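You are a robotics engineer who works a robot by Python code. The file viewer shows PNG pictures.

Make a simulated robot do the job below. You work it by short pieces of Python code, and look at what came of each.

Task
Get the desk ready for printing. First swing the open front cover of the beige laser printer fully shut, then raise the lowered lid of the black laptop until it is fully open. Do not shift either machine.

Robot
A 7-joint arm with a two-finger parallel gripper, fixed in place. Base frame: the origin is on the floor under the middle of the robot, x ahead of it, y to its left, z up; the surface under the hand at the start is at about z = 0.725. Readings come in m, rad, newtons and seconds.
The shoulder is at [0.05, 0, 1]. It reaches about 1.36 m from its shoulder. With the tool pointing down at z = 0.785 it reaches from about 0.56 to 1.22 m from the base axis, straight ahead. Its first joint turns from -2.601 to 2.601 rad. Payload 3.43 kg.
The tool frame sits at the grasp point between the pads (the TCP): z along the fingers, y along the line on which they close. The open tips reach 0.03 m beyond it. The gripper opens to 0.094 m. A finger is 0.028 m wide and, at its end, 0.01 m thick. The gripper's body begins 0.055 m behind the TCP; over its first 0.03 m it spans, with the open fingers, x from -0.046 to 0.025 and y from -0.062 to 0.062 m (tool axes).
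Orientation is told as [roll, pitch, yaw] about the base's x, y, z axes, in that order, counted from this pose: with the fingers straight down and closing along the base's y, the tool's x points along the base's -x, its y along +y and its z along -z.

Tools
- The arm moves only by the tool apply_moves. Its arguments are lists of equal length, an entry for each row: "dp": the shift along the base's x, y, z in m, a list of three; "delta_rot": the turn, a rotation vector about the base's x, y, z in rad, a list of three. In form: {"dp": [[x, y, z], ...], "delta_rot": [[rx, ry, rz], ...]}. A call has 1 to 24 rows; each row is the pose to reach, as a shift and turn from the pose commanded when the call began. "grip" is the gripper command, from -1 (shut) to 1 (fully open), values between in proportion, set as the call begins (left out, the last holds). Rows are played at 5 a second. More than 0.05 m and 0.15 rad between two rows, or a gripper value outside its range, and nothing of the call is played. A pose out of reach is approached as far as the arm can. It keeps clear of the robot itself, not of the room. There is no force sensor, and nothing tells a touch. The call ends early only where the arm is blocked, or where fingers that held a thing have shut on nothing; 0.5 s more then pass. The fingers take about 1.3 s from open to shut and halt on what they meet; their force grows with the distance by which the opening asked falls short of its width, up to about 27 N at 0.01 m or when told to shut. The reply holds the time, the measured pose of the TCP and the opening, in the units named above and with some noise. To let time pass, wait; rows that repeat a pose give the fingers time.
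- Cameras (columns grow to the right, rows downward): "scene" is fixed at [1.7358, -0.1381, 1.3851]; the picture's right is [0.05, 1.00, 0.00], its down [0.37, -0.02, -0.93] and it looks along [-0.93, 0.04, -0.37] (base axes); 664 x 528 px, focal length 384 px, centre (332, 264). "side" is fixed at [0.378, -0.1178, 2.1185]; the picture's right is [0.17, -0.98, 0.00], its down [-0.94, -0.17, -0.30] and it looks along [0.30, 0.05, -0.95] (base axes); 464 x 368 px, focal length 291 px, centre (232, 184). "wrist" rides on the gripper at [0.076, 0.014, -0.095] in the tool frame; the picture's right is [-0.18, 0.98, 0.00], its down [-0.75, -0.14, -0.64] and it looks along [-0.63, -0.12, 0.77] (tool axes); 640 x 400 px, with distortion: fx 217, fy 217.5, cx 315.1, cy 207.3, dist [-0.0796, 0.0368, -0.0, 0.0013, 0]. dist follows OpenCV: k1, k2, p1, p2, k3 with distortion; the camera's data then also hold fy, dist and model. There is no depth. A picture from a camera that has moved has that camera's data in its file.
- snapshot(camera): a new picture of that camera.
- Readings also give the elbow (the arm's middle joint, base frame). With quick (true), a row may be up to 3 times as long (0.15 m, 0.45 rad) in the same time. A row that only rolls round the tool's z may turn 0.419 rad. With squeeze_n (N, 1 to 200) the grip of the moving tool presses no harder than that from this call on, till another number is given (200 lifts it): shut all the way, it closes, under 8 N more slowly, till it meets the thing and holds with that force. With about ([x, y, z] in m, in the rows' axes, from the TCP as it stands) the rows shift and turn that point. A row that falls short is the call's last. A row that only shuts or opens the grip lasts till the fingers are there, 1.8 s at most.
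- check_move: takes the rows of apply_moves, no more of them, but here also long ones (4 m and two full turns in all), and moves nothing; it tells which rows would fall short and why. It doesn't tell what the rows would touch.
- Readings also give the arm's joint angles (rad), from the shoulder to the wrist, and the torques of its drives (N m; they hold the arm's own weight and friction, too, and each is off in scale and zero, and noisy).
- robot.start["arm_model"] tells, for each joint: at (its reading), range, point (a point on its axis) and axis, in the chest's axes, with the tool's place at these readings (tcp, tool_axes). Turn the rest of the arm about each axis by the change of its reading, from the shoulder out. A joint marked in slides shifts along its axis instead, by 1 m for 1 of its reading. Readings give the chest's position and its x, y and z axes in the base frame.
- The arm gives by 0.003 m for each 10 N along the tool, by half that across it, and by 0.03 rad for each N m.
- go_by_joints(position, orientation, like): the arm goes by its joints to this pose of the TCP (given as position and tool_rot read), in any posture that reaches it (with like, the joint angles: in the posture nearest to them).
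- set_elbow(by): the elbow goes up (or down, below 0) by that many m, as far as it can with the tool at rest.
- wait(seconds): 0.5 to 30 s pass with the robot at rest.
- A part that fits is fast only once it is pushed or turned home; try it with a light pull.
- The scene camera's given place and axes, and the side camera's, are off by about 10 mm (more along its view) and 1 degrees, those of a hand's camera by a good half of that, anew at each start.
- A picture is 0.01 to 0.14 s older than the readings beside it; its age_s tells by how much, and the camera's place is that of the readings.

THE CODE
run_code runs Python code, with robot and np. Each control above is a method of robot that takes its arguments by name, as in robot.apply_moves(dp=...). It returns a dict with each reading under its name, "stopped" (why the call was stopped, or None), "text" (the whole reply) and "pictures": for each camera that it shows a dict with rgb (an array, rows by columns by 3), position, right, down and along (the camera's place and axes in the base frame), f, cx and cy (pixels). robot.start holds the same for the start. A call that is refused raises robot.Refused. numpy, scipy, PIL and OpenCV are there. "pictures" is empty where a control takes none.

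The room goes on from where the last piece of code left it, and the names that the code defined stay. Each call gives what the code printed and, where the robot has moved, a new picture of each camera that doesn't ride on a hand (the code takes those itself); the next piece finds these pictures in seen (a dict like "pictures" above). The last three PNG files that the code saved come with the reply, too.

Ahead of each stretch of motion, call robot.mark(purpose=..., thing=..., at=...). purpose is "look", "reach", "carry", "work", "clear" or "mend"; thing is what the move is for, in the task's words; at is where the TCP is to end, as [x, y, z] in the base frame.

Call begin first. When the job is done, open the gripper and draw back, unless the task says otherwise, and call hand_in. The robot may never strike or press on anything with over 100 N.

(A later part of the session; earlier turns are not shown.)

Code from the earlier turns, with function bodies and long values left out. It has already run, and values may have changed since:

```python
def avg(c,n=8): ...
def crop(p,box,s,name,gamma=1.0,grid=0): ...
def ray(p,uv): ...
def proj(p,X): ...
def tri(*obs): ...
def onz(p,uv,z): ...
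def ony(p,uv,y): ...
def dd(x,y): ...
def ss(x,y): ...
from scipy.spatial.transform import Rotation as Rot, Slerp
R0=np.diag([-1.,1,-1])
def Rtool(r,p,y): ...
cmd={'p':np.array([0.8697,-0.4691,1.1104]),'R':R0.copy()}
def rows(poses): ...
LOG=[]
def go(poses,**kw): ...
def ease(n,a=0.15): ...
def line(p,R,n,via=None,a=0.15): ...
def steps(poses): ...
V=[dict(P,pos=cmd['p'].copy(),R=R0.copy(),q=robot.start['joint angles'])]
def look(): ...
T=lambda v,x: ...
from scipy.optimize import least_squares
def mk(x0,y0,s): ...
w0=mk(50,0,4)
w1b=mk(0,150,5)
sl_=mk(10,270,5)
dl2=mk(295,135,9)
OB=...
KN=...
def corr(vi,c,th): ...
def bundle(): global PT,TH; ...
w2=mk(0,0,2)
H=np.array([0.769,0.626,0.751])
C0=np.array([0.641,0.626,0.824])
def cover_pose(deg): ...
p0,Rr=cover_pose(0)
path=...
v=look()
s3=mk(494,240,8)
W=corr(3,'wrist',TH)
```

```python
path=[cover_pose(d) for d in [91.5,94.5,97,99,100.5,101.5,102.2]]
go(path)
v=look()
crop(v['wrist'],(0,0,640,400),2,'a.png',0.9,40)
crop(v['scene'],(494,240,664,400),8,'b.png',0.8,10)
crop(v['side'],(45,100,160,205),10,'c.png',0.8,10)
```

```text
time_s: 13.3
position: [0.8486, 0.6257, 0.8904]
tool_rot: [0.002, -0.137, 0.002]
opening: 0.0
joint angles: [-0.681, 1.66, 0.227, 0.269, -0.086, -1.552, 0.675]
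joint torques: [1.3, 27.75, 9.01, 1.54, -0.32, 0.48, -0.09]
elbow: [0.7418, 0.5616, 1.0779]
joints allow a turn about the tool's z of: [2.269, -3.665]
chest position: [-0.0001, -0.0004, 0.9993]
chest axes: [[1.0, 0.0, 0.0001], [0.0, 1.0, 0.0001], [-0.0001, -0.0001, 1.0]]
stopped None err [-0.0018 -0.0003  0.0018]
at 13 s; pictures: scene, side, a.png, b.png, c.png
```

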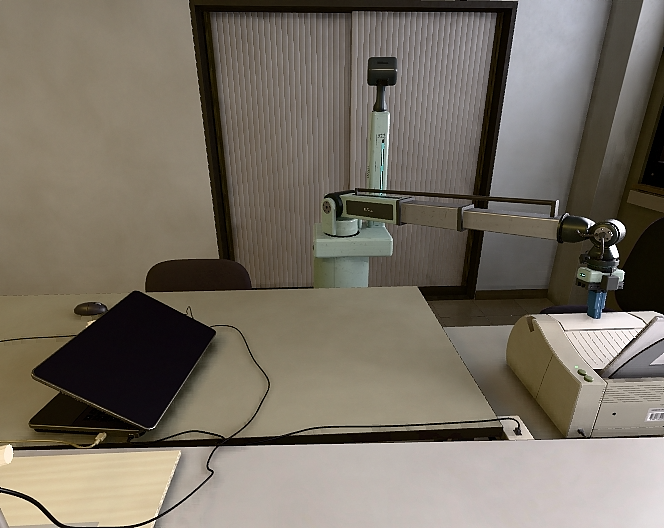

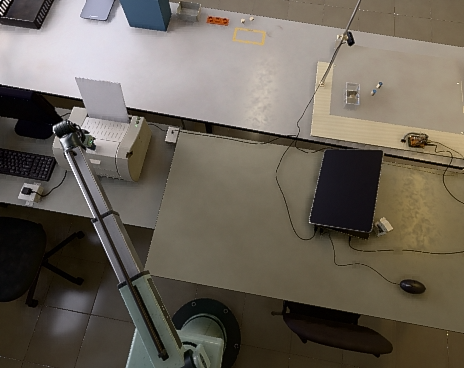

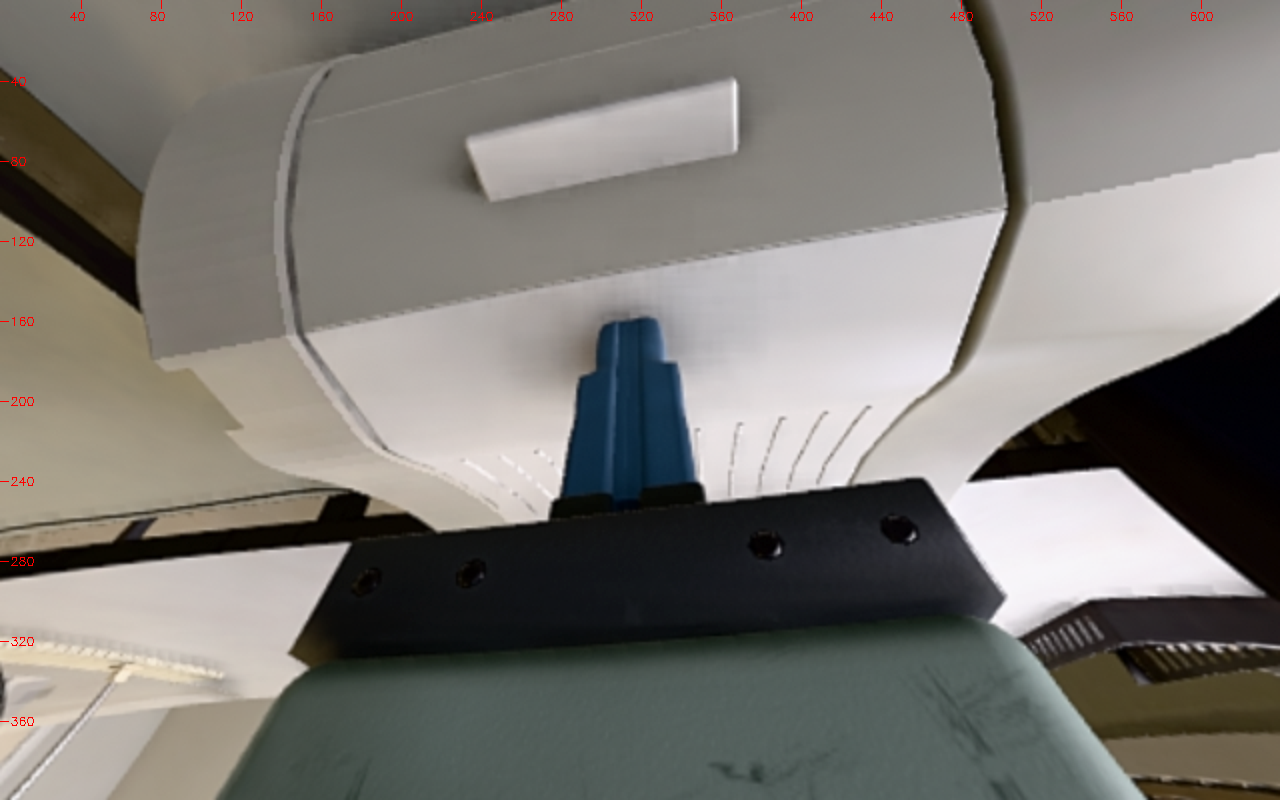

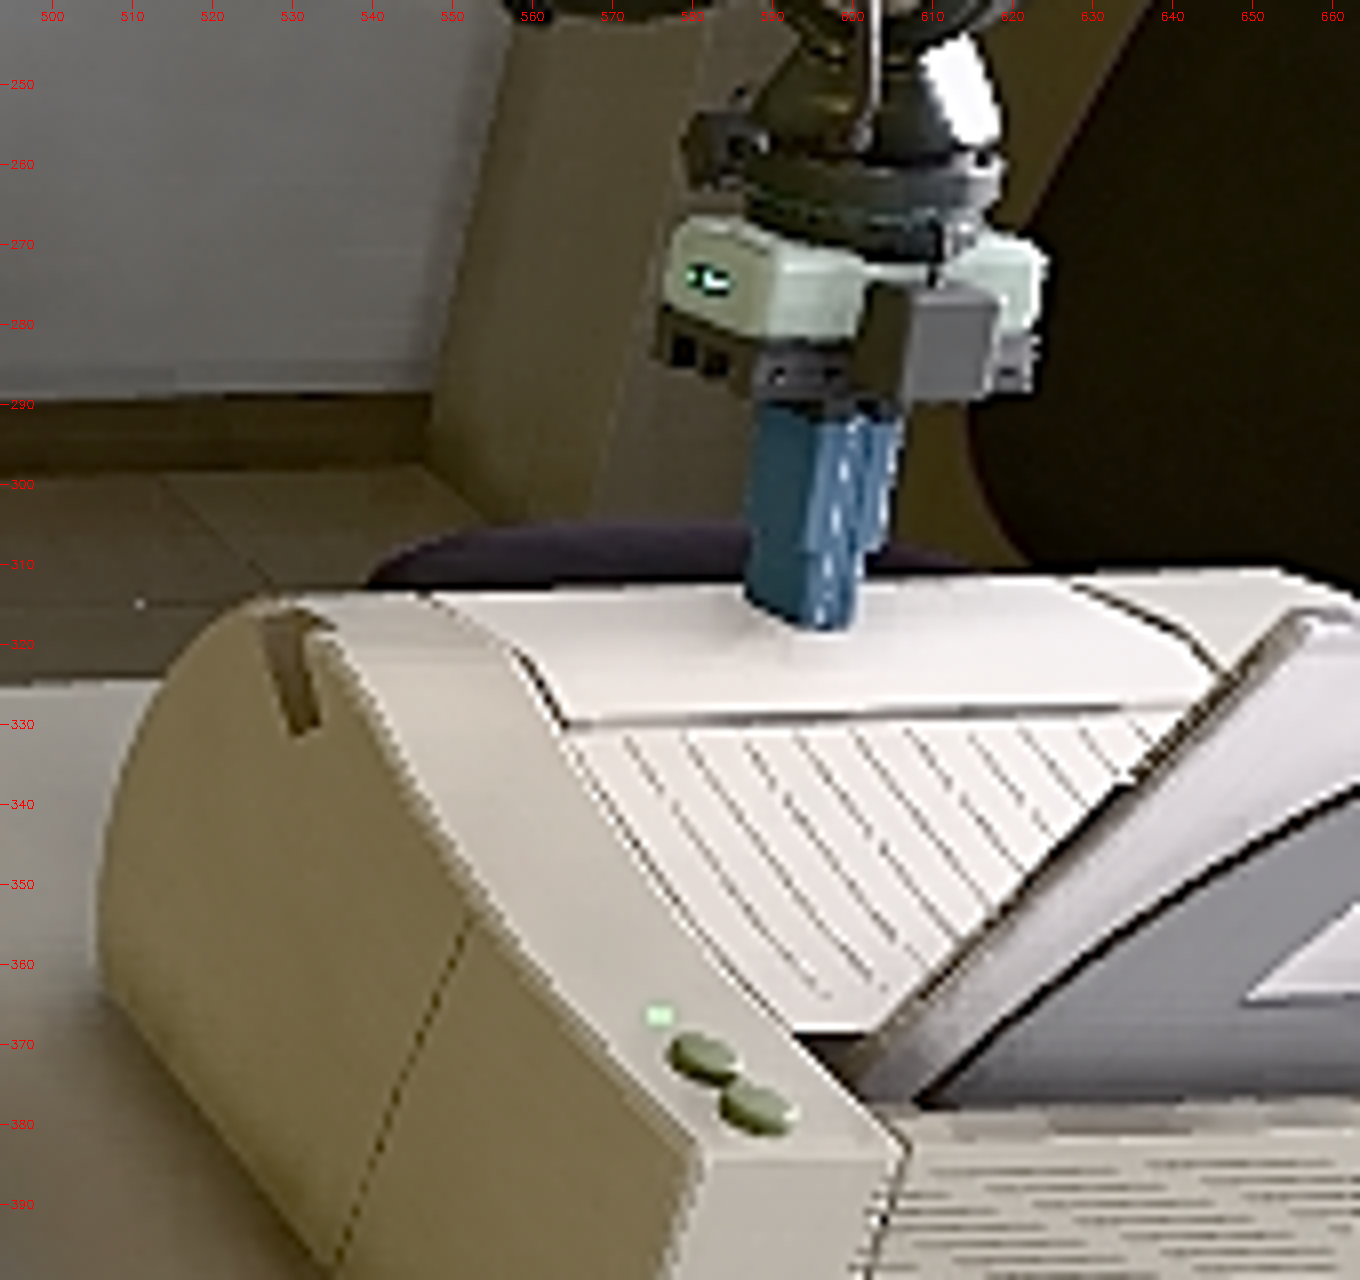

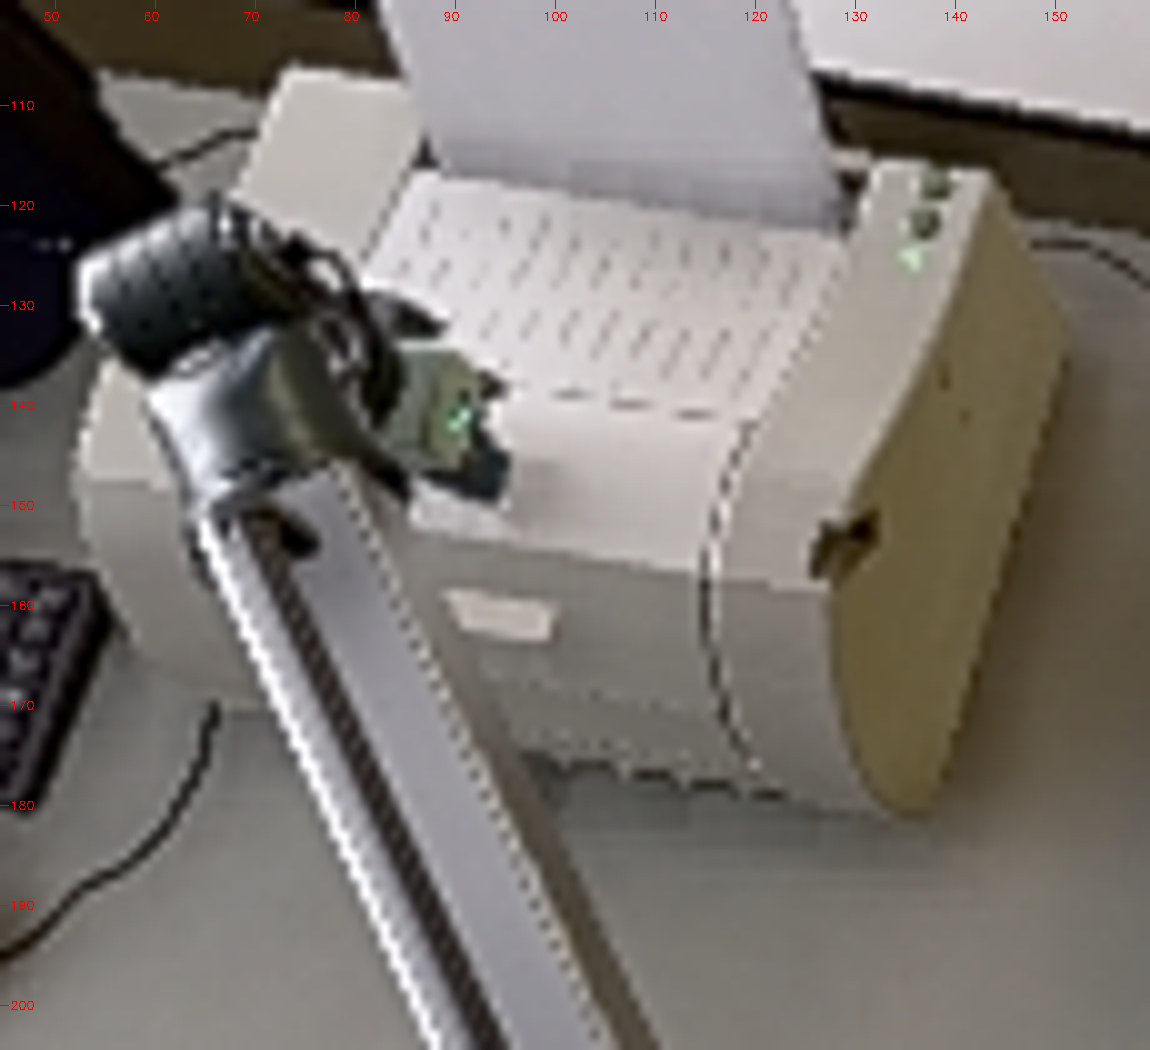

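```python
Sc,Dc=corr(0,'scene',TH),corr(0,'side',TH)
crop(v['side'],(260,270,410,368),7,'a.png',0.5,10)
crop(v['scene'],(20,360,180,455),8,'b.png',0.5,10)
u=(PT['lidfarhinge']-PT['lidnearhinge']+PT['lidfarfree']-PT['lidnearfree']);u[2]=0;u/=np.linalg.norm(u);up=np.array([0,0,1.]);f=np.cross(u,up)
print(u,f)
O=PT['lidnearhinge'].copy();O[2]=0
L=lambda X: np.array([(X-O)@u,(X-O)@f,X[2]])
for n in PT:
    if n.startswith('lid'): print(n,L(PT[n]))
def onpl(p,uv,X0,n):
    o,d=ray(p,uv);return o+d*((X0-o)@n)/(d@n)
for q in [(97,772),(100,785),(645,805),(640,830),(130,808),(675,805),(712,793),(695,800),(112,515),(112,540)]: print(q,L(onpl(Sc,sl_(*q),O+0.393*u,u)))
# wrist view 0: long edges of the lid
W0=corr(0,'wrist',TH)
for q in [(243,0),(435,370),(632,808)]: print('free edge',L(onz(W0,w0(*q),0.889)))
for q in [(1094,0),(1102,400),(1109,700)]: print('hinge edge',L(onz(W0,w0(*q),0.759)))
W1=corr(1,'wrist',TH)
for q in [(0,255),(270,350),(520,448)]: print('hinge edge w1',L(onz(W1,w1b(*q),0.759)))
print('chair',tri((Sc,(200,259.5)),(Dc,(340,333))),tri((Sc,(248,272)),(Dc,(285,317))))
print('white thing',tri((Sc,(90,322)),(Dc,(388,226))))
```

```text
[ 0.9929 -0.1189  0.    ] [-0.1189 -0.9929  0.    ]
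lidfarhinge [ 0.3916 -0.0002  0.7607]
lidnearhinge [0.     0.     0.7577]
lidnearfree [0.0006 0.2267 0.8889]
lidfarfree [0.3888 0.227  0.89  ]
(97, 772) [0.393  0.2714 0.7567]
(100, 785) [0.393  0.2723 0.7494]
(645, 805) [0.393  0.0279 0.7527]
(640, 830) [0.393  0.033  0.7385]
(130, 808) [0.393  0.2625 0.737 ]
(675, 805) [0.393  0.0146 0.7535]
(712, 793) [ 0.393  -0.0029  0.7611]
(695, 800) [0.393  0.0053 0.7568]
(112, 515) [0.393  0.2223 0.8935]
(112, 540) [0.393  0.2262 0.881 ]
free edge [0.0592 0.2289 0.889 ]
free edge [0.1458 0.2274 0.889 ]
free edge [0.3366 0.2289 0.889 ]
hinge edge [ 0.0578 -0.0052  0.759 ]
hinge edge [ 0.2022 -0.0037  0.759 ]
hinge edge [ 0.3702 -0.0023  0.759 ]
hinge edge w1 [ 0.1177 -0.0079  0.759 ]
hinge edge w1 [ 0.2191 -0.0042  0.759 ]
hinge edge w1 [ 0.3717 -0.0039  0.759 ]
chair (array([ 0.2504, -0.5847,  0.823 ]), [0.0034, 0.0034]) (array([ 0.2685, -0.3825,  0.7693]), [0.015, 0.015])
white thing (array([ 0.7218, -0.7768,  0.8159]), [0.0031, 0.0031])
at 13 s; pictures: a.png, b.png
```

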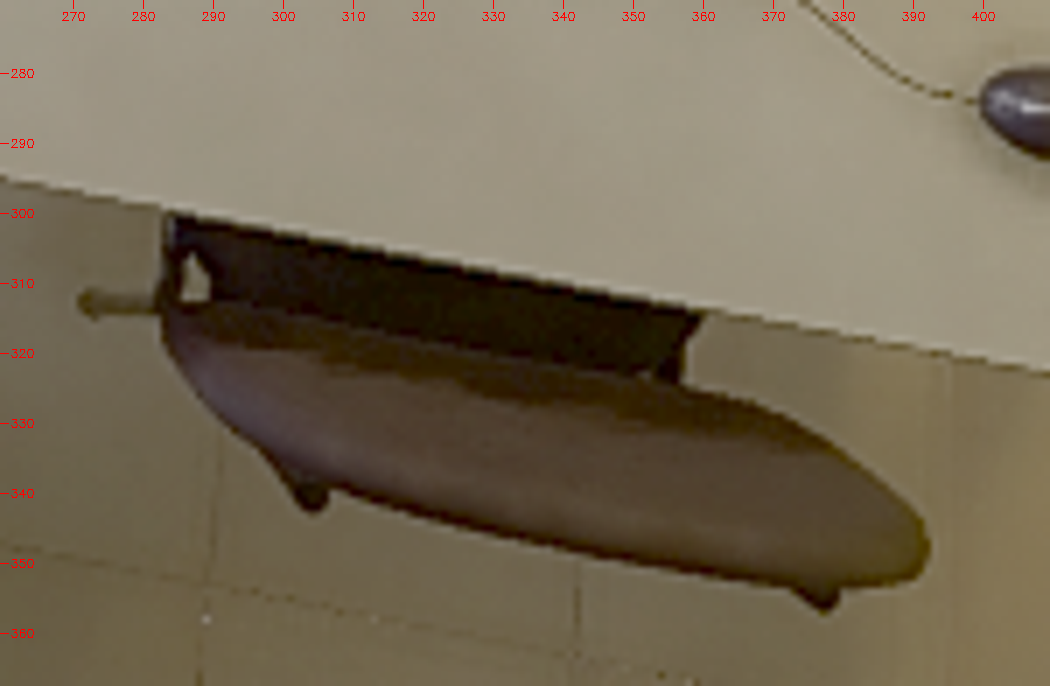

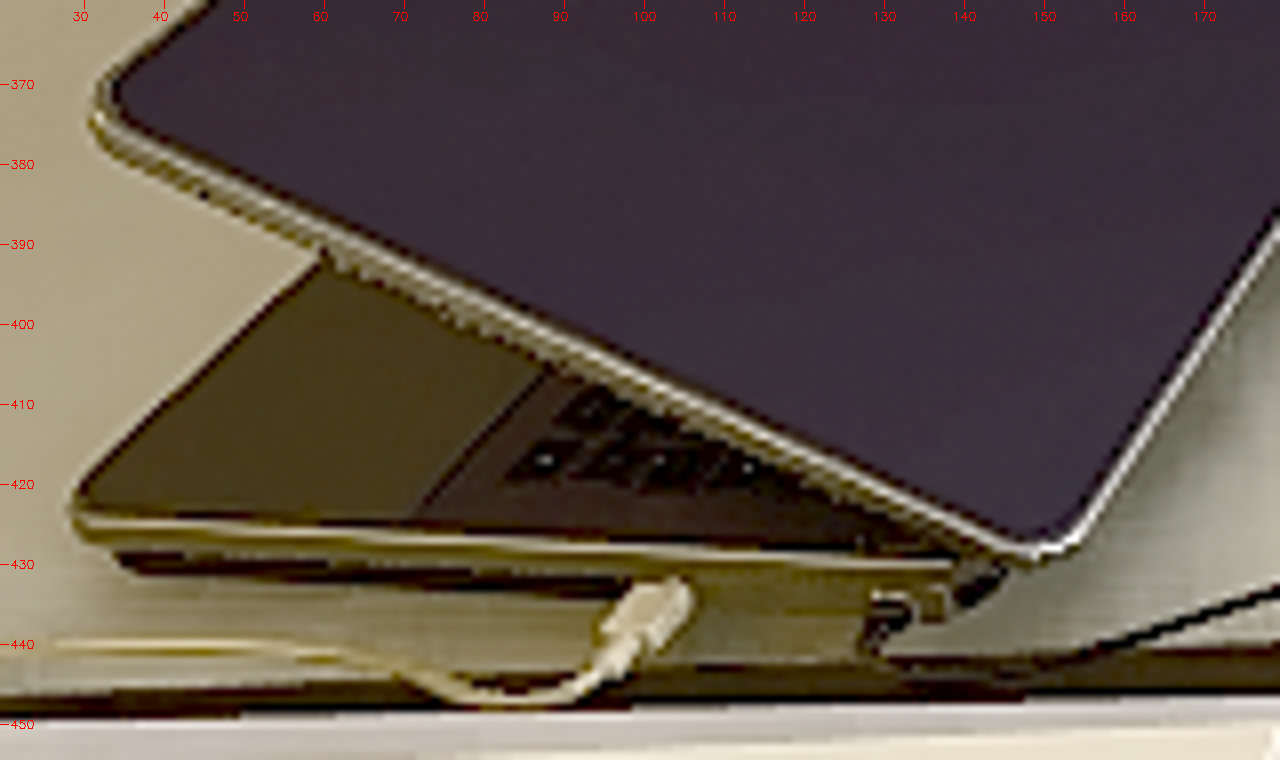

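```python
AM=robot.start['arm_model']
def fk(q):
    R=np.eye(3);t=np.zeros(3);ax=[];pt=[]
    for i in range(7):
        a=np.array(AM['axis'][i]);a=a/np.linalg.norm(a);p=np.array(AM['point'][i])+[0,0,1];d=q[i]-AM['at'][i]
        ax.append(R@a);pt.append(R@p+t)
        if AM['slides'][i]: t=t+R@(a*d)
        else:
            Q=Rot.from_rotvec(a*d).as_matrix(); t=t+R@(p-Q@p); R=R@Q
    return R@(np.array(AM['tcp'])+[0,0,1])+t,R@R0,ax,pt
def ik(p,R,q0):
    def r(q):
        a,b,_,_=fk(q);return np.r_[a-p,Rot.from_matrix(b@R.T).as_rotvec()*0.3,1e-3*(q-q0)]
    return least_squares(r,q0).x
HF,HZ=0.016,0.748
def lid_pose(deg,uu=0.012,s=0.228,t=-0.003,beta=15,gam=None):
    th=np.radians(deg); r=f*np.cos(th)+up*np.sin(th); n=-f*np.sin(th)+up*np.cos(th)
    p=O+uu*u+HF*f+HZ*up+s*r+t*n
    b=np.radians(beta); g=np.radians(np.interp(deg,[30,100],[8,0]) if gam is None else gam)
    z=u*np.cos(b)-r*np.sin(b); x=-r*np.cos(b)-u*np.sin(b)
    z=z*np.cos(g)-n*np.sin(g)
    return p,np.stack([x,np.cross(z,x),z],1)
ppre,Rpre=lid_pose(24,uu=-0.065,s=0.243)
print(ppre)
path=line(ppre,Rpre,36,via=[[0.83,0.626,1.13],[0.90,0.1,1.0],[0.68,-0.25,1.02],[0.54,-0.60,0.88]],a=0.1)
print(steps(path))
q=np.array(LOG[-1]['joint angles'])
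for p,R in path:
    q=ik(p,R,q);print(p,L(p+0.03*R[:,2]),q)
for d in range(24,181,12):
    p,R=lid_pose(d);q=ik(p,R,q);print(d,p,p-0.2*R[:,2],q)
```

```text
[ 0.6002 -0.6666  0.8441]
(np.float64(0.0437094690940605), 0.048696327272054994)
[0.8499 0.6259 0.8946] [ 0.0335 -1.0744  0.8649] [-0.6814  1.6639  0.2275  0.2695 -0.088  -1.5498  0.6821]
[0.8486 0.6237 0.9126] [ 0.0328 -1.0724  0.883 ] [-0.6807  1.682   0.2257  0.2677 -0.089  -1.5518  0.6921]
[0.847  0.6133 0.941 ] [ 0.0331 -1.0624  0.9115] [-0.6739  1.7113  0.2209  0.2629 -0.0902 -1.5536  0.7033]
[0.8459 0.5863 0.9722] [ 0.0361 -1.0362  0.9429] [-0.6531  1.7456  0.2111  0.2531 -0.0898 -1.5492  0.708 ]
[0.845  0.5487 0.9942] [ 0.0405 -0.9995  0.9652] [-0.6221  1.7726  0.1979  0.2399 -0.0865 -1.5349  0.7049]
[0.8436 0.5074 1.0082] [ 0.0449 -0.9589  0.9794] [-0.586   1.7925  0.1835  0.2255 -0.0805 -1.5133  0.6978]
[0.8414 0.4647 1.017 ] [ 0.0487 -0.9169  0.9886] [-0.5466  1.8078  0.1686  0.2106 -0.0718 -1.487   0.688 ]
[0.8383 0.4214 1.0225] [ 0.0517 -0.8742  0.9945] [-0.5044  1.8198  0.1536  0.1956 -0.06   -1.4576  0.6759]
[0.8343 0.378  1.0255] [ 0.0539 -0.8311  0.998 ] [-0.4594  1.8292  0.1387  0.1807 -0.0451 -1.4261  0.6614]
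[0.8295 0.3346 1.0268] [ 0.0552 -0.788   0.9998] [-0.4117  1.8365  0.1241  0.1661 -0.0267 -1.3931  0.6443]
[0.8239 0.2912 1.0268] [ 0.0556 -0.7448  1.0002] [-0.3611  1.8419  0.1099  0.1519 -0.0043 -1.359   0.6241]
[0.8174 0.248  1.0257] [ 0.0552 -0.7015  0.9997] [-0.3073  1.8454  0.0962  0.1382  0.0224 -1.3243  0.6006]
[0.8101 0.205  1.0237] [ 0.054  -0.6583  0.9982] [-0.2504  1.847   0.0831  0.1251  0.0538 -1.2893  0.5731]
[0.8021 0.1621 1.0209] [ 0.052  -0.6152  0.9961] [-0.1901  1.8467  0.0708  0.1128  0.0905 -1.2544  0.5414]
[0.7933 0.1194 1.0175] [ 0.0493 -0.5721  0.9934] [-0.1263  1.8442  0.0593  0.1013  0.1328 -1.2202  0.5049]
[0.7838 0.0769 1.0136] [ 0.0458 -0.529   0.9902] [-0.0593  1.8394  0.0487  0.0907  0.1811 -1.1872  0.4633]
[0.7737 0.0346 1.0091] [ 0.0417 -0.4861  0.9864] [ 0.0111  1.8321  0.0392  0.0812  0.2355 -1.156   0.4163]
[ 0.763  -0.0075  1.0042] [ 0.0369 -0.4432  0.9822] [ 0.0843  1.8222  0.031   0.073   0.2961 -1.1274  0.3638]
[ 0.7517 -0.0493  0.9988] [ 0.0315 -0.4004  0.9776] [ 0.1602  1.8096  0.024   0.066   0.3627 -1.102   0.306 ]
[ 0.7399 -0.091   0.9929] [ 0.0255 -0.3577  0.9726] [ 0.238   1.7941  0.0185  0.0605  0.4345 -1.0807  0.2433]
[ 0.7276 -0.1325  0.9867] [ 0.0191 -0.3151  0.9672] [ 0.3171  1.7759  0.0145  0.0565  0.5108 -1.0641  0.1768]
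[ 0.7149 -0.1738  0.9799] [ 0.0122 -0.2727  0.9614] [ 0.3967  1.7552  0.0121  0.0541  0.59   -1.0528  0.1076]
[ 0.7019 -0.2149  0.9728] [ 0.0049 -0.2303  0.9551] [ 0.4758  1.7321  0.0113  0.0533  0.6706 -1.0469  0.0374]
[ 0.6886 -0.2558  0.9651] [-0.0027 -0.1879  0.9484] [ 0.5535  1.7071  0.0123  0.0543  0.751  -1.0465 -0.0321]
[ 0.6752 -0.2966  0.957 ] [-0.0105 -0.1457  0.9411] [ 0.629   1.6806  0.0149  0.0569  0.8296 -1.0511 -0.0991]
[ 0.6617 -0.3372  0.9483] [-0.0184 -0.1036  0.9334] [ 0.7015  1.6531  0.0193  0.0613  0.9052 -1.0599 -0.1622]
[ 0.6483 -0.3778  0.939 ] [-0.0263 -0.0615  0.925 ] [ 0.7703  1.6249  0.0252  0.0672  0.9767 -1.0721 -0.2203]
[ 0.6351 -0.4183  0.929 ] [-0.0339 -0.0195  0.916 ] [ 0.8349  1.5966  0.0328  0.0748  1.0439 -1.0865 -0.2726]
[ 0.6225 -0.4587  0.9183] [-0.0411  0.0225  0.9063] [ 0.8947  1.5684  0.0419  0.0839  1.1065 -1.102  -0.3187]
[ 0.6107 -0.4992  0.9067] [-0.0475  0.0644  0.8957] [ 0.9492  1.5405  0.0526  0.0946  1.1649 -1.1174 -0.3588]
[ 0.6002 -0.5397  0.8941] [-0.0526  0.1063  0.8841] [ 0.998   1.5131  0.0647  0.1067  1.2195 -1.1313 -0.3929]
[ 0.592  -0.5803  0.8803] [-0.0555  0.1481  0.8712] [ 1.0401  1.4861  0.0785  0.1205  1.271  -1.1424 -0.4216]
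[ 0.5883 -0.6189  0.8656] [-0.0542  0.1873  0.8574] [ 1.0719  1.4609  0.0934  0.1354  1.3178 -1.1476 -0.4442]
[ 0.5907 -0.6467  0.8538] [-0.0483  0.215   0.8463] [ 1.0869  1.4426  0.1056  0.1476  1.3515 -1.1448 -0.4576]
[ 0.5968 -0.6622  0.8464] [-0.0402  0.2298  0.8394] [ 1.0892  1.4321  0.1136  0.1556  1.3717 -1.1372 -0.4636]
[ 0.6002 -0.6666  0.8441] [-0.0363  0.2339  0.8372] [ 1.0879  1.4289  0.1163  0.1583  1.3785 -1.1328 -0.465 ]
24 [ 0.6782 -0.6622  0.838 ] [ 0.4841 -0.6747  0.8843] [ 0.9991  1.4276  0.1343  0.1763  1.3831 -1.0462 -0.4476]
36 [ 0.681  -0.6391  0.8796] [ 0.4876 -0.6426  0.9304] [ 0.9729  1.4816  0.1193  0.1613  1.322  -0.9885 -0.5648]
48 [ 0.6847 -0.6078  0.9154] [ 0.4917 -0.6039  0.9675] [ 0.9393  1.5275  0.1034  0.1454  1.2737 -0.9318 -0.6931]
60 [ 0.6893 -0.5699  0.944 ] [ 0.4967 -0.5589  0.9966] [ 0.8965  1.5662  0.0867  0.1287  1.2231 -0.8692 -0.8232]
72 [ 0.6944 -0.5269  0.9639] [ 0.5023 -0.5093  1.0165] [ 0.8446  1.5951  0.0697  0.1117  1.1695 -0.7992 -0.9553]
84 [ 0.7    -0.4808  0.9744] [ 0.5084 -0.4569  1.0266] [ 0.7837  1.6119  0.0529  0.0949  1.1128 -0.7204 -1.0898]
96 [ 0.7056 -0.4335  0.9751] [ 0.5147 -0.4035  1.0264] [ 0.715   1.6137  0.037   0.079   1.0542 -0.6312 -1.2275]
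108 [ 0.7112 -0.387   0.9658] [ 0.5213 -0.3482  1.015 ] [ 0.6362  1.5965  0.0221  0.0641  0.9885 -0.5103 -1.3625]
120 [ 0.7164 -0.3435  0.947 ] [ 0.5277 -0.2949  0.9918] [ 0.553   1.5563  0.0097  0.0517  0.9404 -0.3652 -1.5157]
132 [ 0.721  -0.3049  0.9194] [ 0.5333 -0.2475  0.9579] [ 0.4732  1.4936  0.0013  0.0433  0.9738 -0.2099 -1.748 ]
144 [ 0.7249 -0.2728  0.8844] [ 0.5381 -0.2082  0.9149] [ 0.4032  1.412  -0.0023  0.0397  1.6494 -0.0698 -2.6192]
156 [ 0.7278 -0.2486  0.8435] [ 0.5416 -0.1786  0.8645] [ 0.3486  1.3174 -0.0009  0.0411  3.2123 -0.1484 -4.375 ]
168 [ 0.7296 -0.2333  0.7983] [ 0.5438 -0.1601  0.8091] [ 0.3134  1.2184  0.0055  0.0475  3.3504 -0.3047 -4.7059]
180 [ 0.7303 -0.2278  0.751 ] [ 0.5446 -0.1534  0.751 ] [ 0.3006  1.1226  0.0163  0.0583  3.3258 -0.4549 -4.8782]
at 13 s; pictures: none, as the robot has not moved
```

```python
def lid_pose(deg,uu=0.012,s=0.228,t=-0.003):
    th=np.radians(deg); r=f*np.cos(th)+up*np.sin(th); n=-f*np.sin(th)+up*np.cos(th)
    p=O+uu*u+HF*f+HZ*up+s*r+t*n
    b=np.radians(np.interp(deg,[24,100],[12,-4])); g=np.radians(np.interp(deg,[24,100],[9,3]))
    z=u*np.cos(b)-r*np.sin(b); x=-r*np.cos(b)-u*np.sin(b)
    z=z*np.cos(g)-n*np.sin(g)
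    return p,np.stack([x,np.cross(z,x),z],1)
ppre,Rpre=lid_pose(24,uu=-0.065,s=0.235)
dense=line(ppre,Rpre,1000,via=[[0.83,0.626,1.13],[0.90,0.1,1.0],[0.68,-0.25,1.02],[0.54,-0.60,0.88]],a=1e-4)
K=250
path=[dense[max(int(round(s*K))-1,0)] for s in ease(10,0.22)]
print(steps(path)); print(robot.check_move(**rows(path))['text'])
robot.mark(purpose='clear',thing='front cover of the laser printer',at=list(map(float,path[-1][0])))
go(path)
v=look()
crop(v['scene'],(494,270,664,400),8,'b.png',0.8,10)
crop(v['side'],(45,100,160,205),10,'c.png',0.8,10)
```

```text
(np.float64(0.04514027229323131), 0.051478893958548856)
every row is in reach
time_s: 15.7
position: [0.8295, 0.3404, 1.0296]
tool_rot: [0.253, -0.373, -0.286]
opening: 0.0
joint angles: [-0.421, 1.838, 0.127, 0.166, -0.04, -1.393, 0.658]
joint torques: [-1.91, 23.29, 13.23, 3.42, -0.02, 0.51, -0.07]
elbow: [0.6616, 0.2711, 1.1816]
joints allow a turn about the tool's z of: [2.269, -3.665]
chest position: [-0.0, -0.0003, 0.9993]
chest axes: [[1.0, 0.0, 0.0], [0.0, 1.0, 0.0], [0.0, 0.0, 1.0]]
stopped None err [-0.0007  0.0001  0.0029]
at 16 s; pictures: scene, side, b.png, c.png
```

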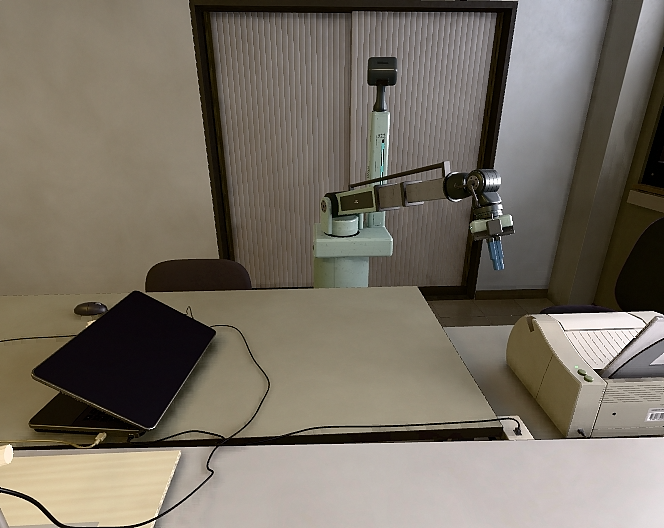

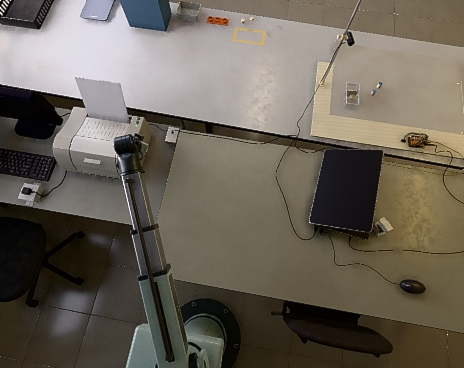

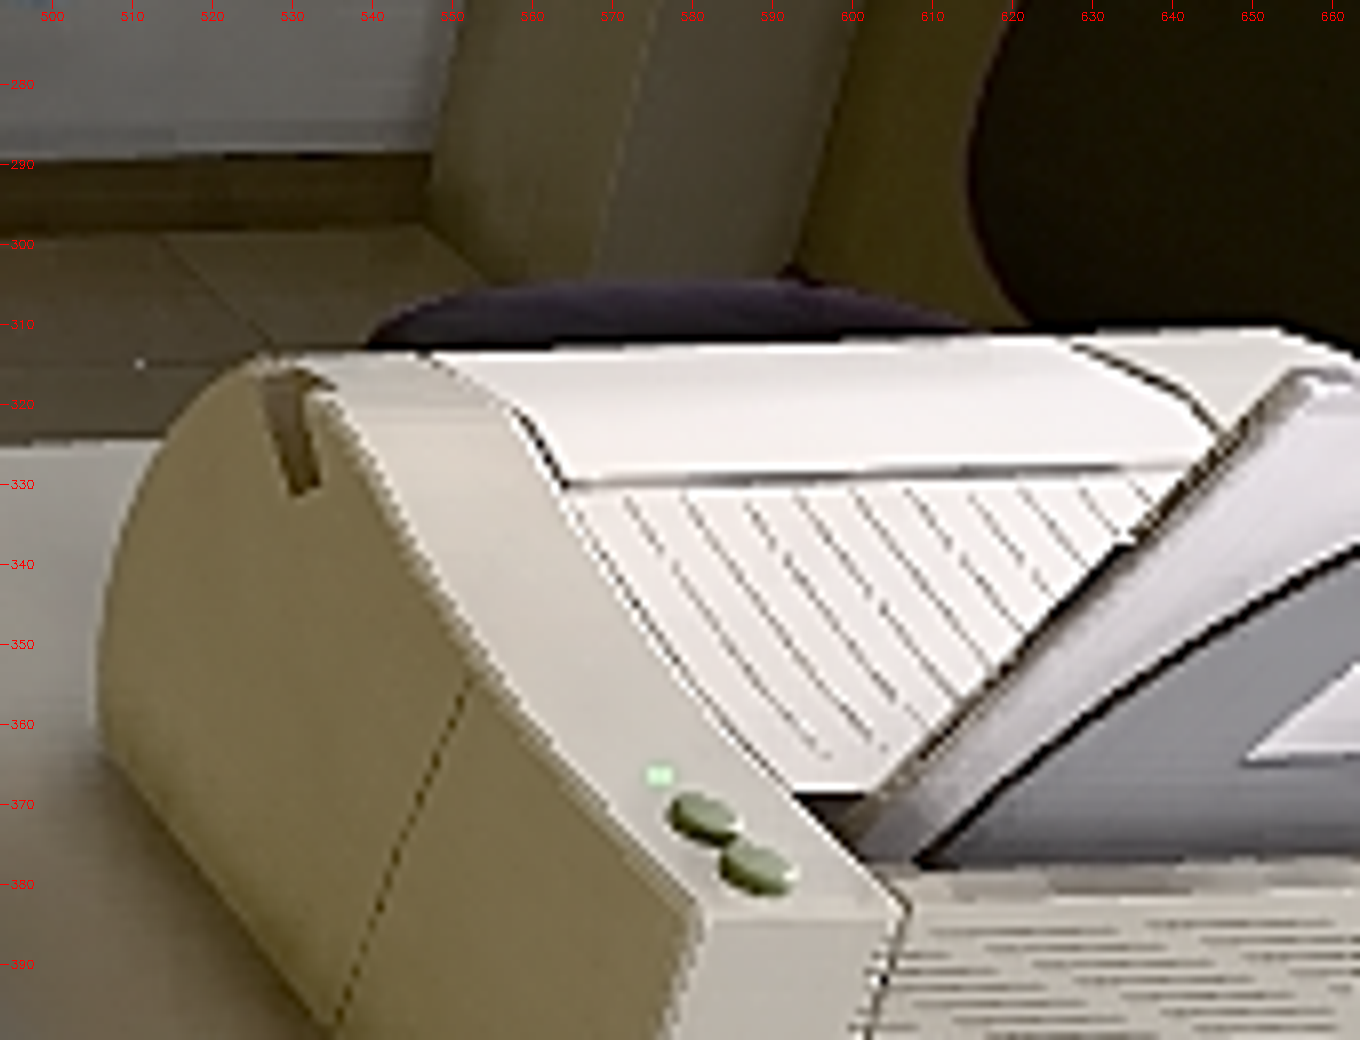

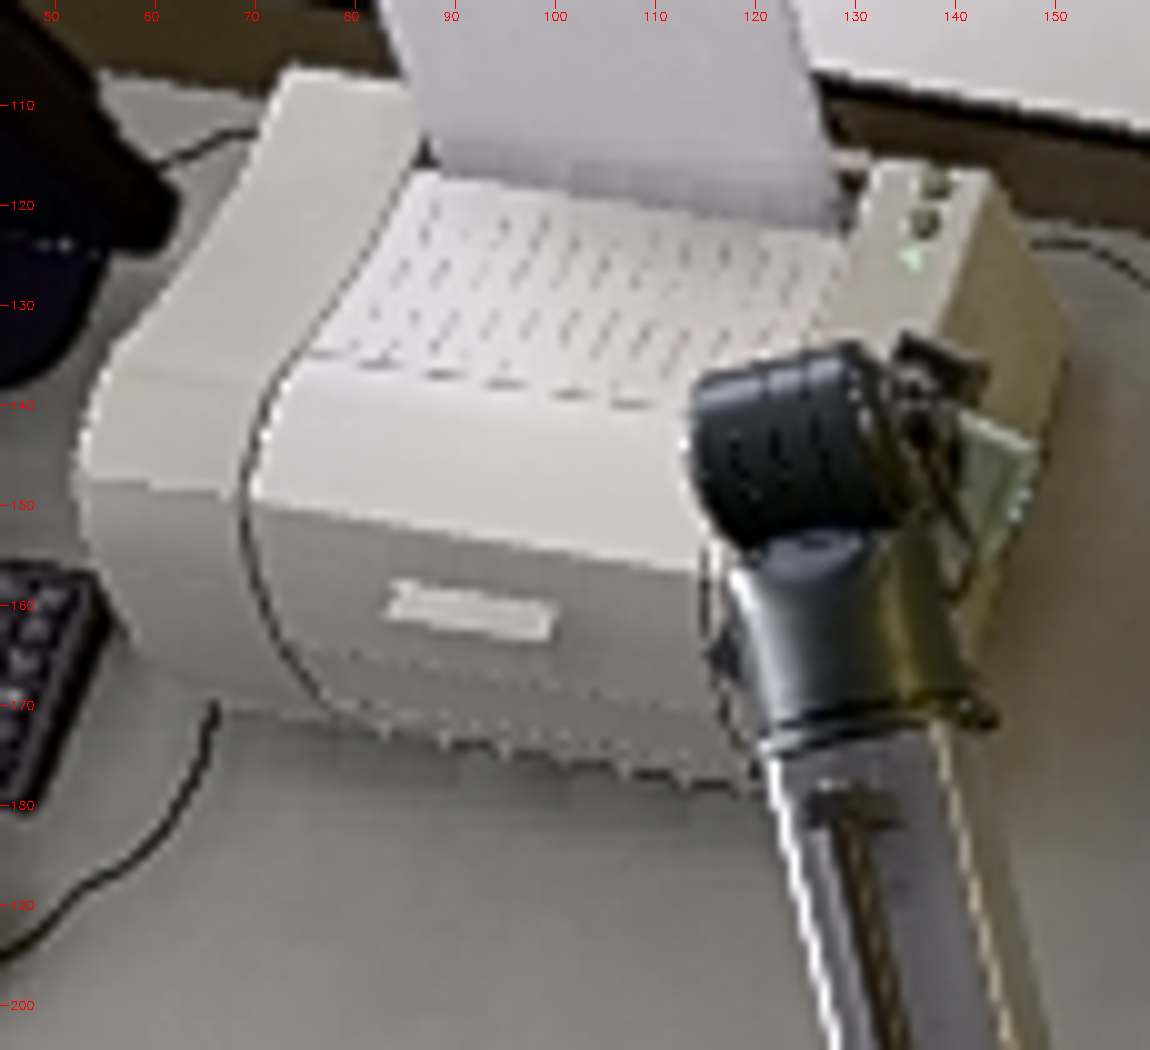

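```python
REF=v
path=[dense[min(K-1+int(round(s*(1000-K))),999)] for s in ease(24,0.09)]
print(steps(path)); print(robot.check_move(**rows(path))['text'])
for p,R in path[-12:]: print(L(p+0.03*R[:,2]),L(p+R@[0.076,0.014,-0.095]))
robot.mark(purpose='reach',thing='lid of the laptop',at=list(map(float,lid_pose(27)[0])))
go(path)
v=look()
crop(v['wrist'],(0,0,640,400),2,'a.png',0.7,40)
crop(v['scene'],(10,220,290,460),4,'b.png',0.6,20)
crop(v['side'],(280,135,430,320),6,'c.png',0.6,20)
```

```text
(np.float64(0.04937765708233313), 0.05630504026716283)
every row is in reach
[ 0.0048 -0.2264  0.9545] [-0.1338 -0.2511  0.9967]
[-0.0039 -0.1786  0.9468] [-0.143  -0.2063  0.9852]
[-0.0125 -0.1322  0.9386] [-0.1519 -0.1629  0.9735]
[-0.0212 -0.086   0.9297] [-0.1607 -0.1198  0.9611]
[-0.0301 -0.0384  0.9198] [-0.1695 -0.0757  0.9477]
[-0.0383  0.0076  0.9092] [-0.1773 -0.033   0.9339]
[-0.0457  0.0536  0.8976] [-0.1842  0.0096  0.9191]
[-0.0518  0.1009  0.8842] [-0.1896  0.0532  0.9027]
[-0.0551  0.1466  0.8695] [-0.1919  0.0953  0.8852]
[-0.0529  0.1915  0.8526] [-0.1886  0.1365  0.8655]
[-0.0429  0.2206  0.8387] [-0.1776  0.1631  0.8498]
[-0.036   0.2282  0.834 ] [-0.1704  0.1697  0.8446]
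time_s: 21.0
position: [0.5995, -0.6593, 0.8394]
tool_rot: [1.321, -0.411, -1.461]
opening: 0.0
joint angles: [1.079, 1.419, 0.115, 0.143, 1.393, -1.066, -0.473]
joint torques: [-0.86, 23.29, -5.02, -6.6, 0.87, 0.15, -0.05]
elbow: [0.3548, -0.573, 0.9016]
joints allow a turn about the tool's z of: [3.491, -2.443]
chest position: [-0.0, -0.0003, 0.9993]
chest axes: [[1.0, -0.0001, 0.0], [0.0001, 1.0, 0.0], [0.0, 0.0, 1.0]]
stopped None err [-0.0015  0.0001 -0.0014]
at 21 s; pictures: scene, side, a.png, b.png, c.png
```

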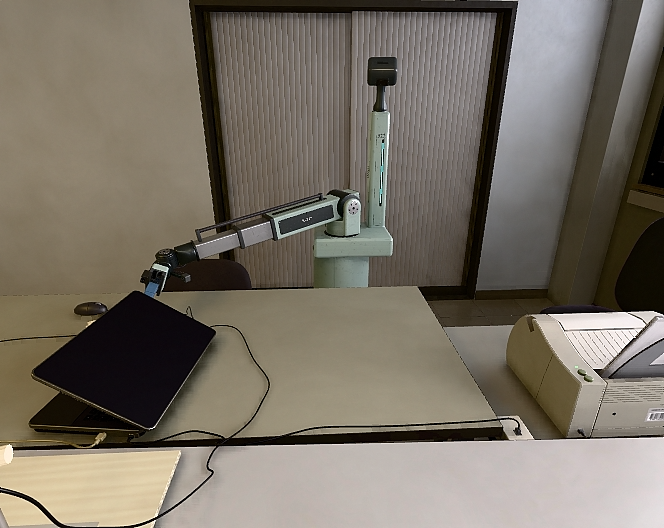

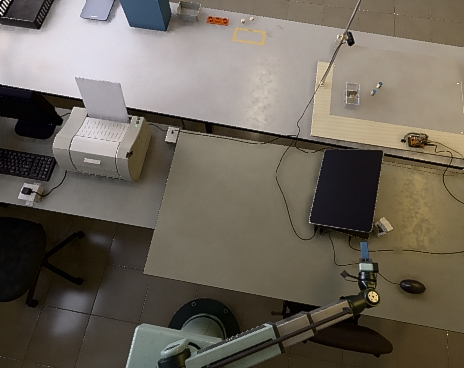

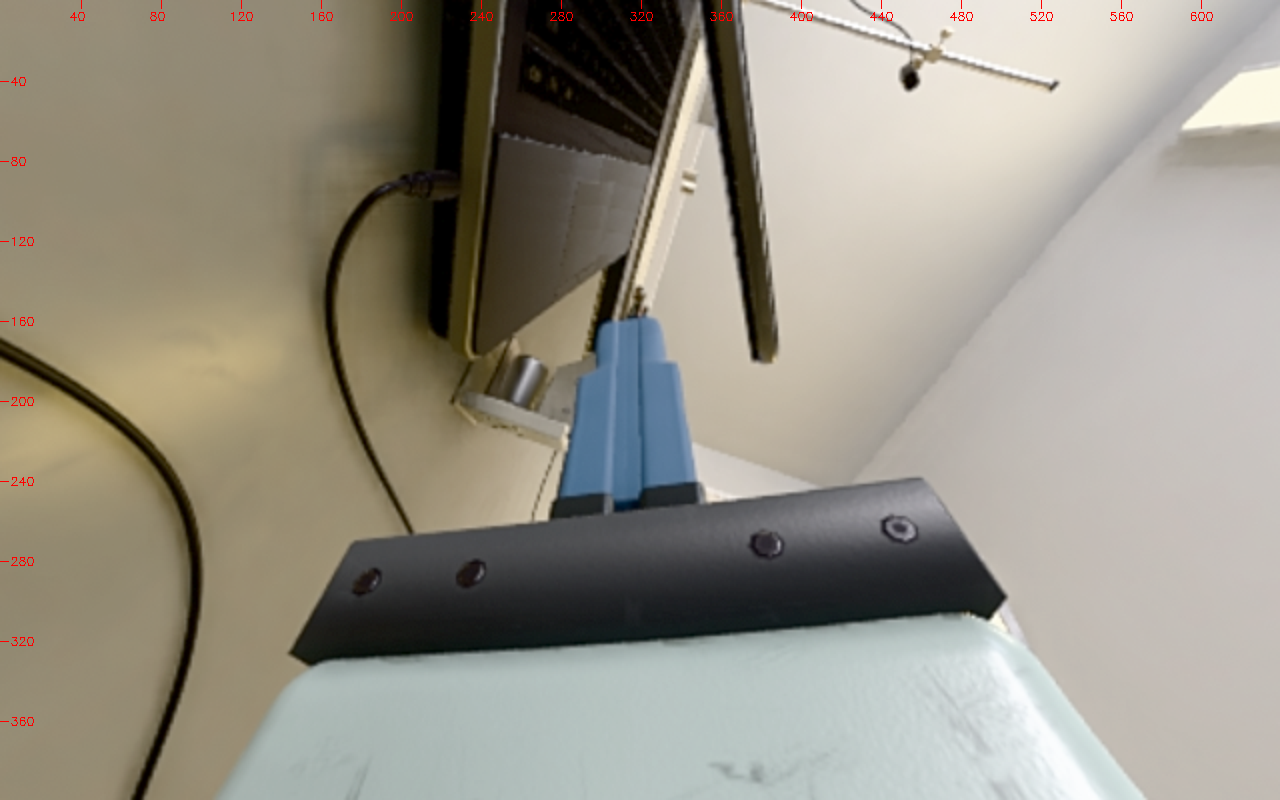

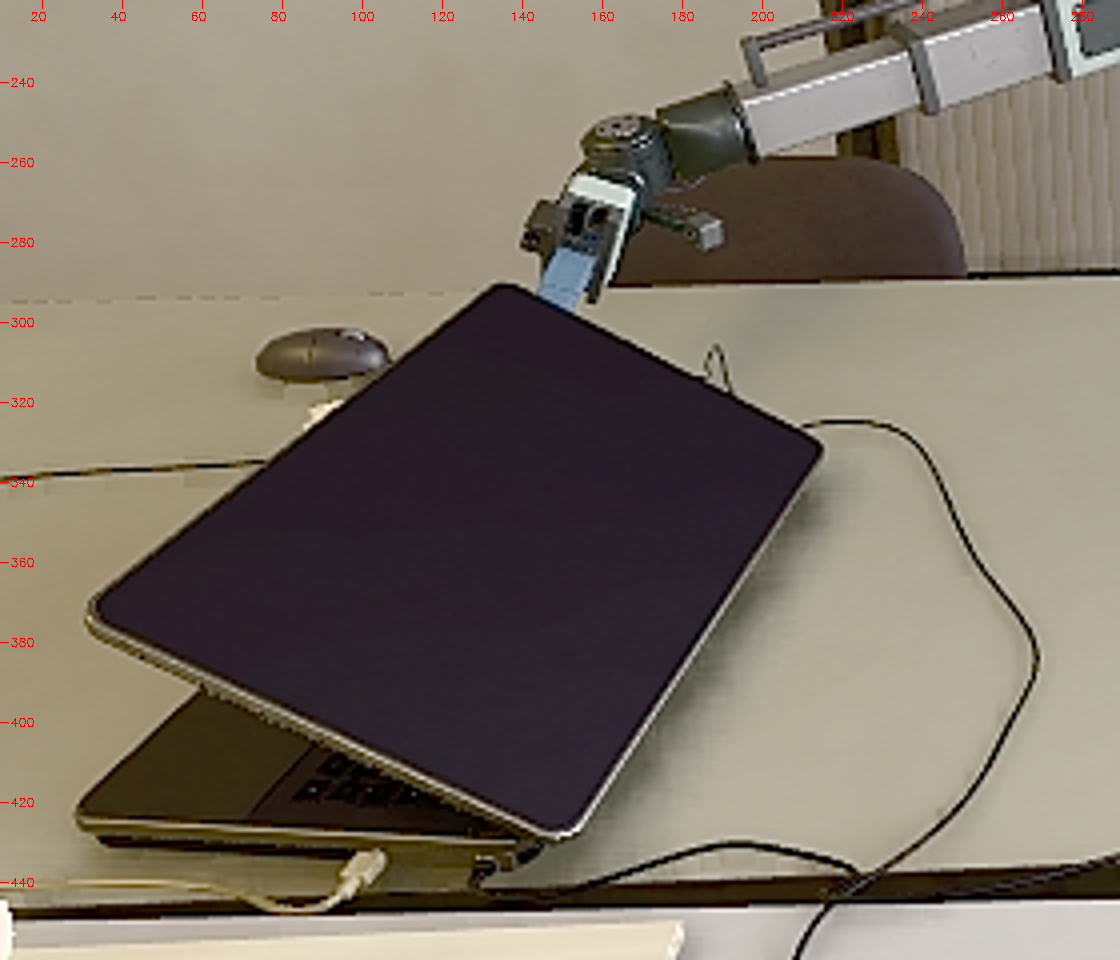

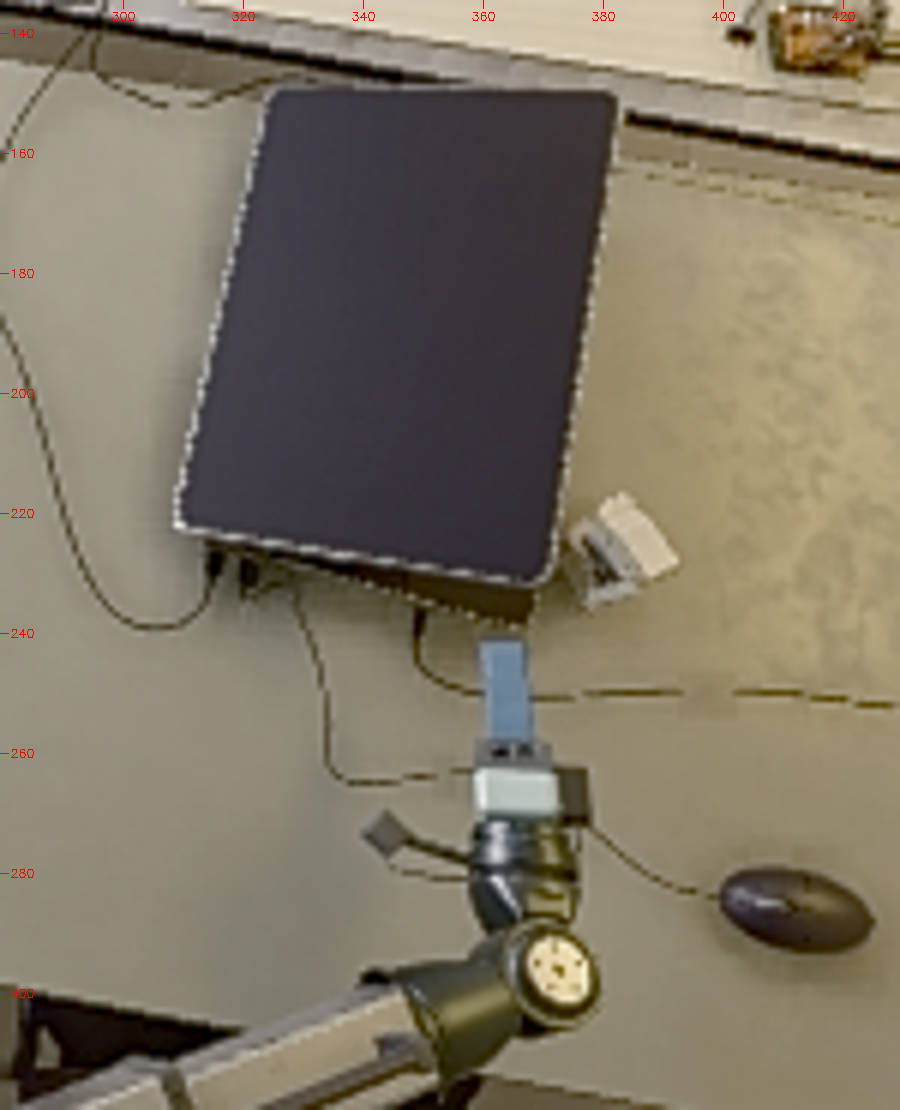

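```python
vi=len(V)-1; print(vi)
d6=mk(280,135,6)
KN.append(('side',vi,(0,0.01,0.03),d6(502,640),0.7))
OB['lidnearfree'].append(('wrist',vi,w2(775,358),3))
OB['deckFar']=[('wrist',vi,w2(648,166),1),('scene',0,mk(20,360,8)(412,517),1)]
OB['baseFarFront']=[('wrist',vi,w2(626,252),1.5),('scene',0,mk(20,360,8)(74,505),1.5)]
OB['baseNearFront']=[('wrist',vi,w2(474,357),3),('side',0,dl2(657,935),1.5)]
bundle()
for n in PT:
    if n.startswith(('lid','base','deck')): print(n,L(PT[n]))
W=corr(vi,'wrist',TH)
for q in [(704,0),(730,190),(752,355),(742,0),(763,190),(778,352),(499,135),(476,340),(506,0)]: print(q,L(onpl(W,w2(*q),O-0.003*u,u)))
```

```text
6
rms 0.32600428467878045 max 0.9974668727075198
[[-0.0073  0.0048 -0.0023]
 [-0.0042 -0.0021 -0.0075]
 [ 0.0015  0.0012 -0.0033]
 [-0.002  -0.0106 -0.0049]
 [ 0.0019 -0.0008 -0.0018]
 [ 0.0031  0.0069 -0.0051]
 [ 0.0002  0.0002  0.0001]
 [-0.0003  0.0003 -0.0001]
 [-0.0001  0.0001 -0.0004]
 [ 0.0001 -0.0002  0.0006]
 [ 0.      0.     -0.    ]
 [ 0.     -0.     -0.    ]
 [ 0.      0.     -0.    ]]
tipinR [0.644  0.5131 0.8636] [0.0023 0.0021 0.0029]
tipoutR [0.6377 0.5135 0.861 ] [0.0017 0.0013 0.0015]
tipL [0.6424 0.739  0.8627] [0.003  0.002  0.0018]
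ridgeR [0.6337 0.5136 0.8396] [0.0018 0.0015 0.0017]
cornoutR [0.6521 0.5136 0.7828] [0.0019 0.0014 0.0016]
corninR [0.6585 0.5137 0.7905] [0.0022 0.002  0.0031]
creaseLi [0.8241 0.7402 0.8557] [0.0032 0.0036 0.003 ]
creaseLo [0.8237 0.82   0.8557] [0.004  0.007  0.0047]
creaseRi [0.8233 0.5051 0.8583] [0.007  0.0036 0.0058]
creaseRo [0.825  0.4512 0.8541] [0.0019 0.0017 0.0019]
topedgeL [0.9077 0.7367 0.8494] [0.0072 0.0071 0.0064]
btn1 [1.0389 0.4717 0.8275] [0.0024 0.0022 0.0023]
btn2 [1.0603 0.4733 0.826 ] [0.003  0.003  0.0031]
led [1.0187 0.483  0.826 ] [0.0022 0.0018 0.0019]
toprearL [1.0251 0.7299 0.8237] [0.009  0.0085 0.009 ]
label [0.8342 0.6254 0.742 ] [0.0087 0.0071 0.0101]
board [ 1.1477 -0.4027  0.7638] [0.0024 0.002  0.003 ]
mat [ 1.2836 -0.4884  0.7689] [0.0064 0.0035 0.0067]
lidfarhinge [ 1.0827 -0.483   0.7611] [0.0035 0.0028 0.0041]
lidnearhinge [ 0.6948 -0.4366  0.7584] [0.0066 0.0043 0.0063]
lidnearfree [ 0.6691 -0.6612  0.8886] [0.0046 0.0027 0.0026]
lidfarfree [ 1.0538 -0.7075  0.891 ] [0.0055 0.005  0.0051]
deskcorner [0.3394 0.2846 0.722 ] [0.005  0.0036 0.0045]
plug [1.076  0.3268 0.6952] [0.0043 0.0037 0.0049]
cornoutL [0.6572 0.7401 0.7817] [0.016  0.0084 0.0065]
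c3R [0.8014 0.5132 0.8637] [0.0018 0.0022 0.0023]
c3L [0.8016 0.7374 0.863 ] [0.0025 0.003  0.0037]
t3R [0.8774 0.5137 0.8786] [0.0028 0.0024 0.0023]
t3L [0.8777 0.737  0.8789] [0.0029 0.0021 0.0024]
deckFar [ 1.0554 -0.6634  0.7542] [0.004  0.0026 0.0024]
baseFarFront [ 1.0428 -0.7611  0.7536] [0.0048 0.0036 0.0034]
baseNearFront [ 0.6647 -0.7094  0.7561] [0.0079 0.0065 0.0057]
lidfarhinge [ 0.3923 -0.0005  0.7611]
lidnearhinge [ 0.0016 -0.0004  0.7584]
lidnearfree [0.0029 0.2256 0.8886]
lidfarfree [0.3903 0.2258 0.891 ]
deckFar [0.3866 0.1818 0.7542]
baseFarFront [0.3858 0.2803 0.7536]
baseNearFront [0.0042 0.2741 0.7561]
(704, 0) [-0.003   0.125   0.8202]
(730, 190) [-0.003   0.1713  0.8468]
(752, 355) [-0.003   0.2255  0.8777]
(742, 0) [-0.003   0.1225  0.8312]
(763, 190) [-0.003   0.168   0.8576]
(778, 352) [-0.003   0.2207  0.8868]
(499, 135) [-0.003   0.1769  0.7602]
(476, 340) [-0.003   0.2607  0.7597]
(506, 0) [-0.003   0.1389  0.7578]
at 21 s; pictures: none, as the robot has not moved
```

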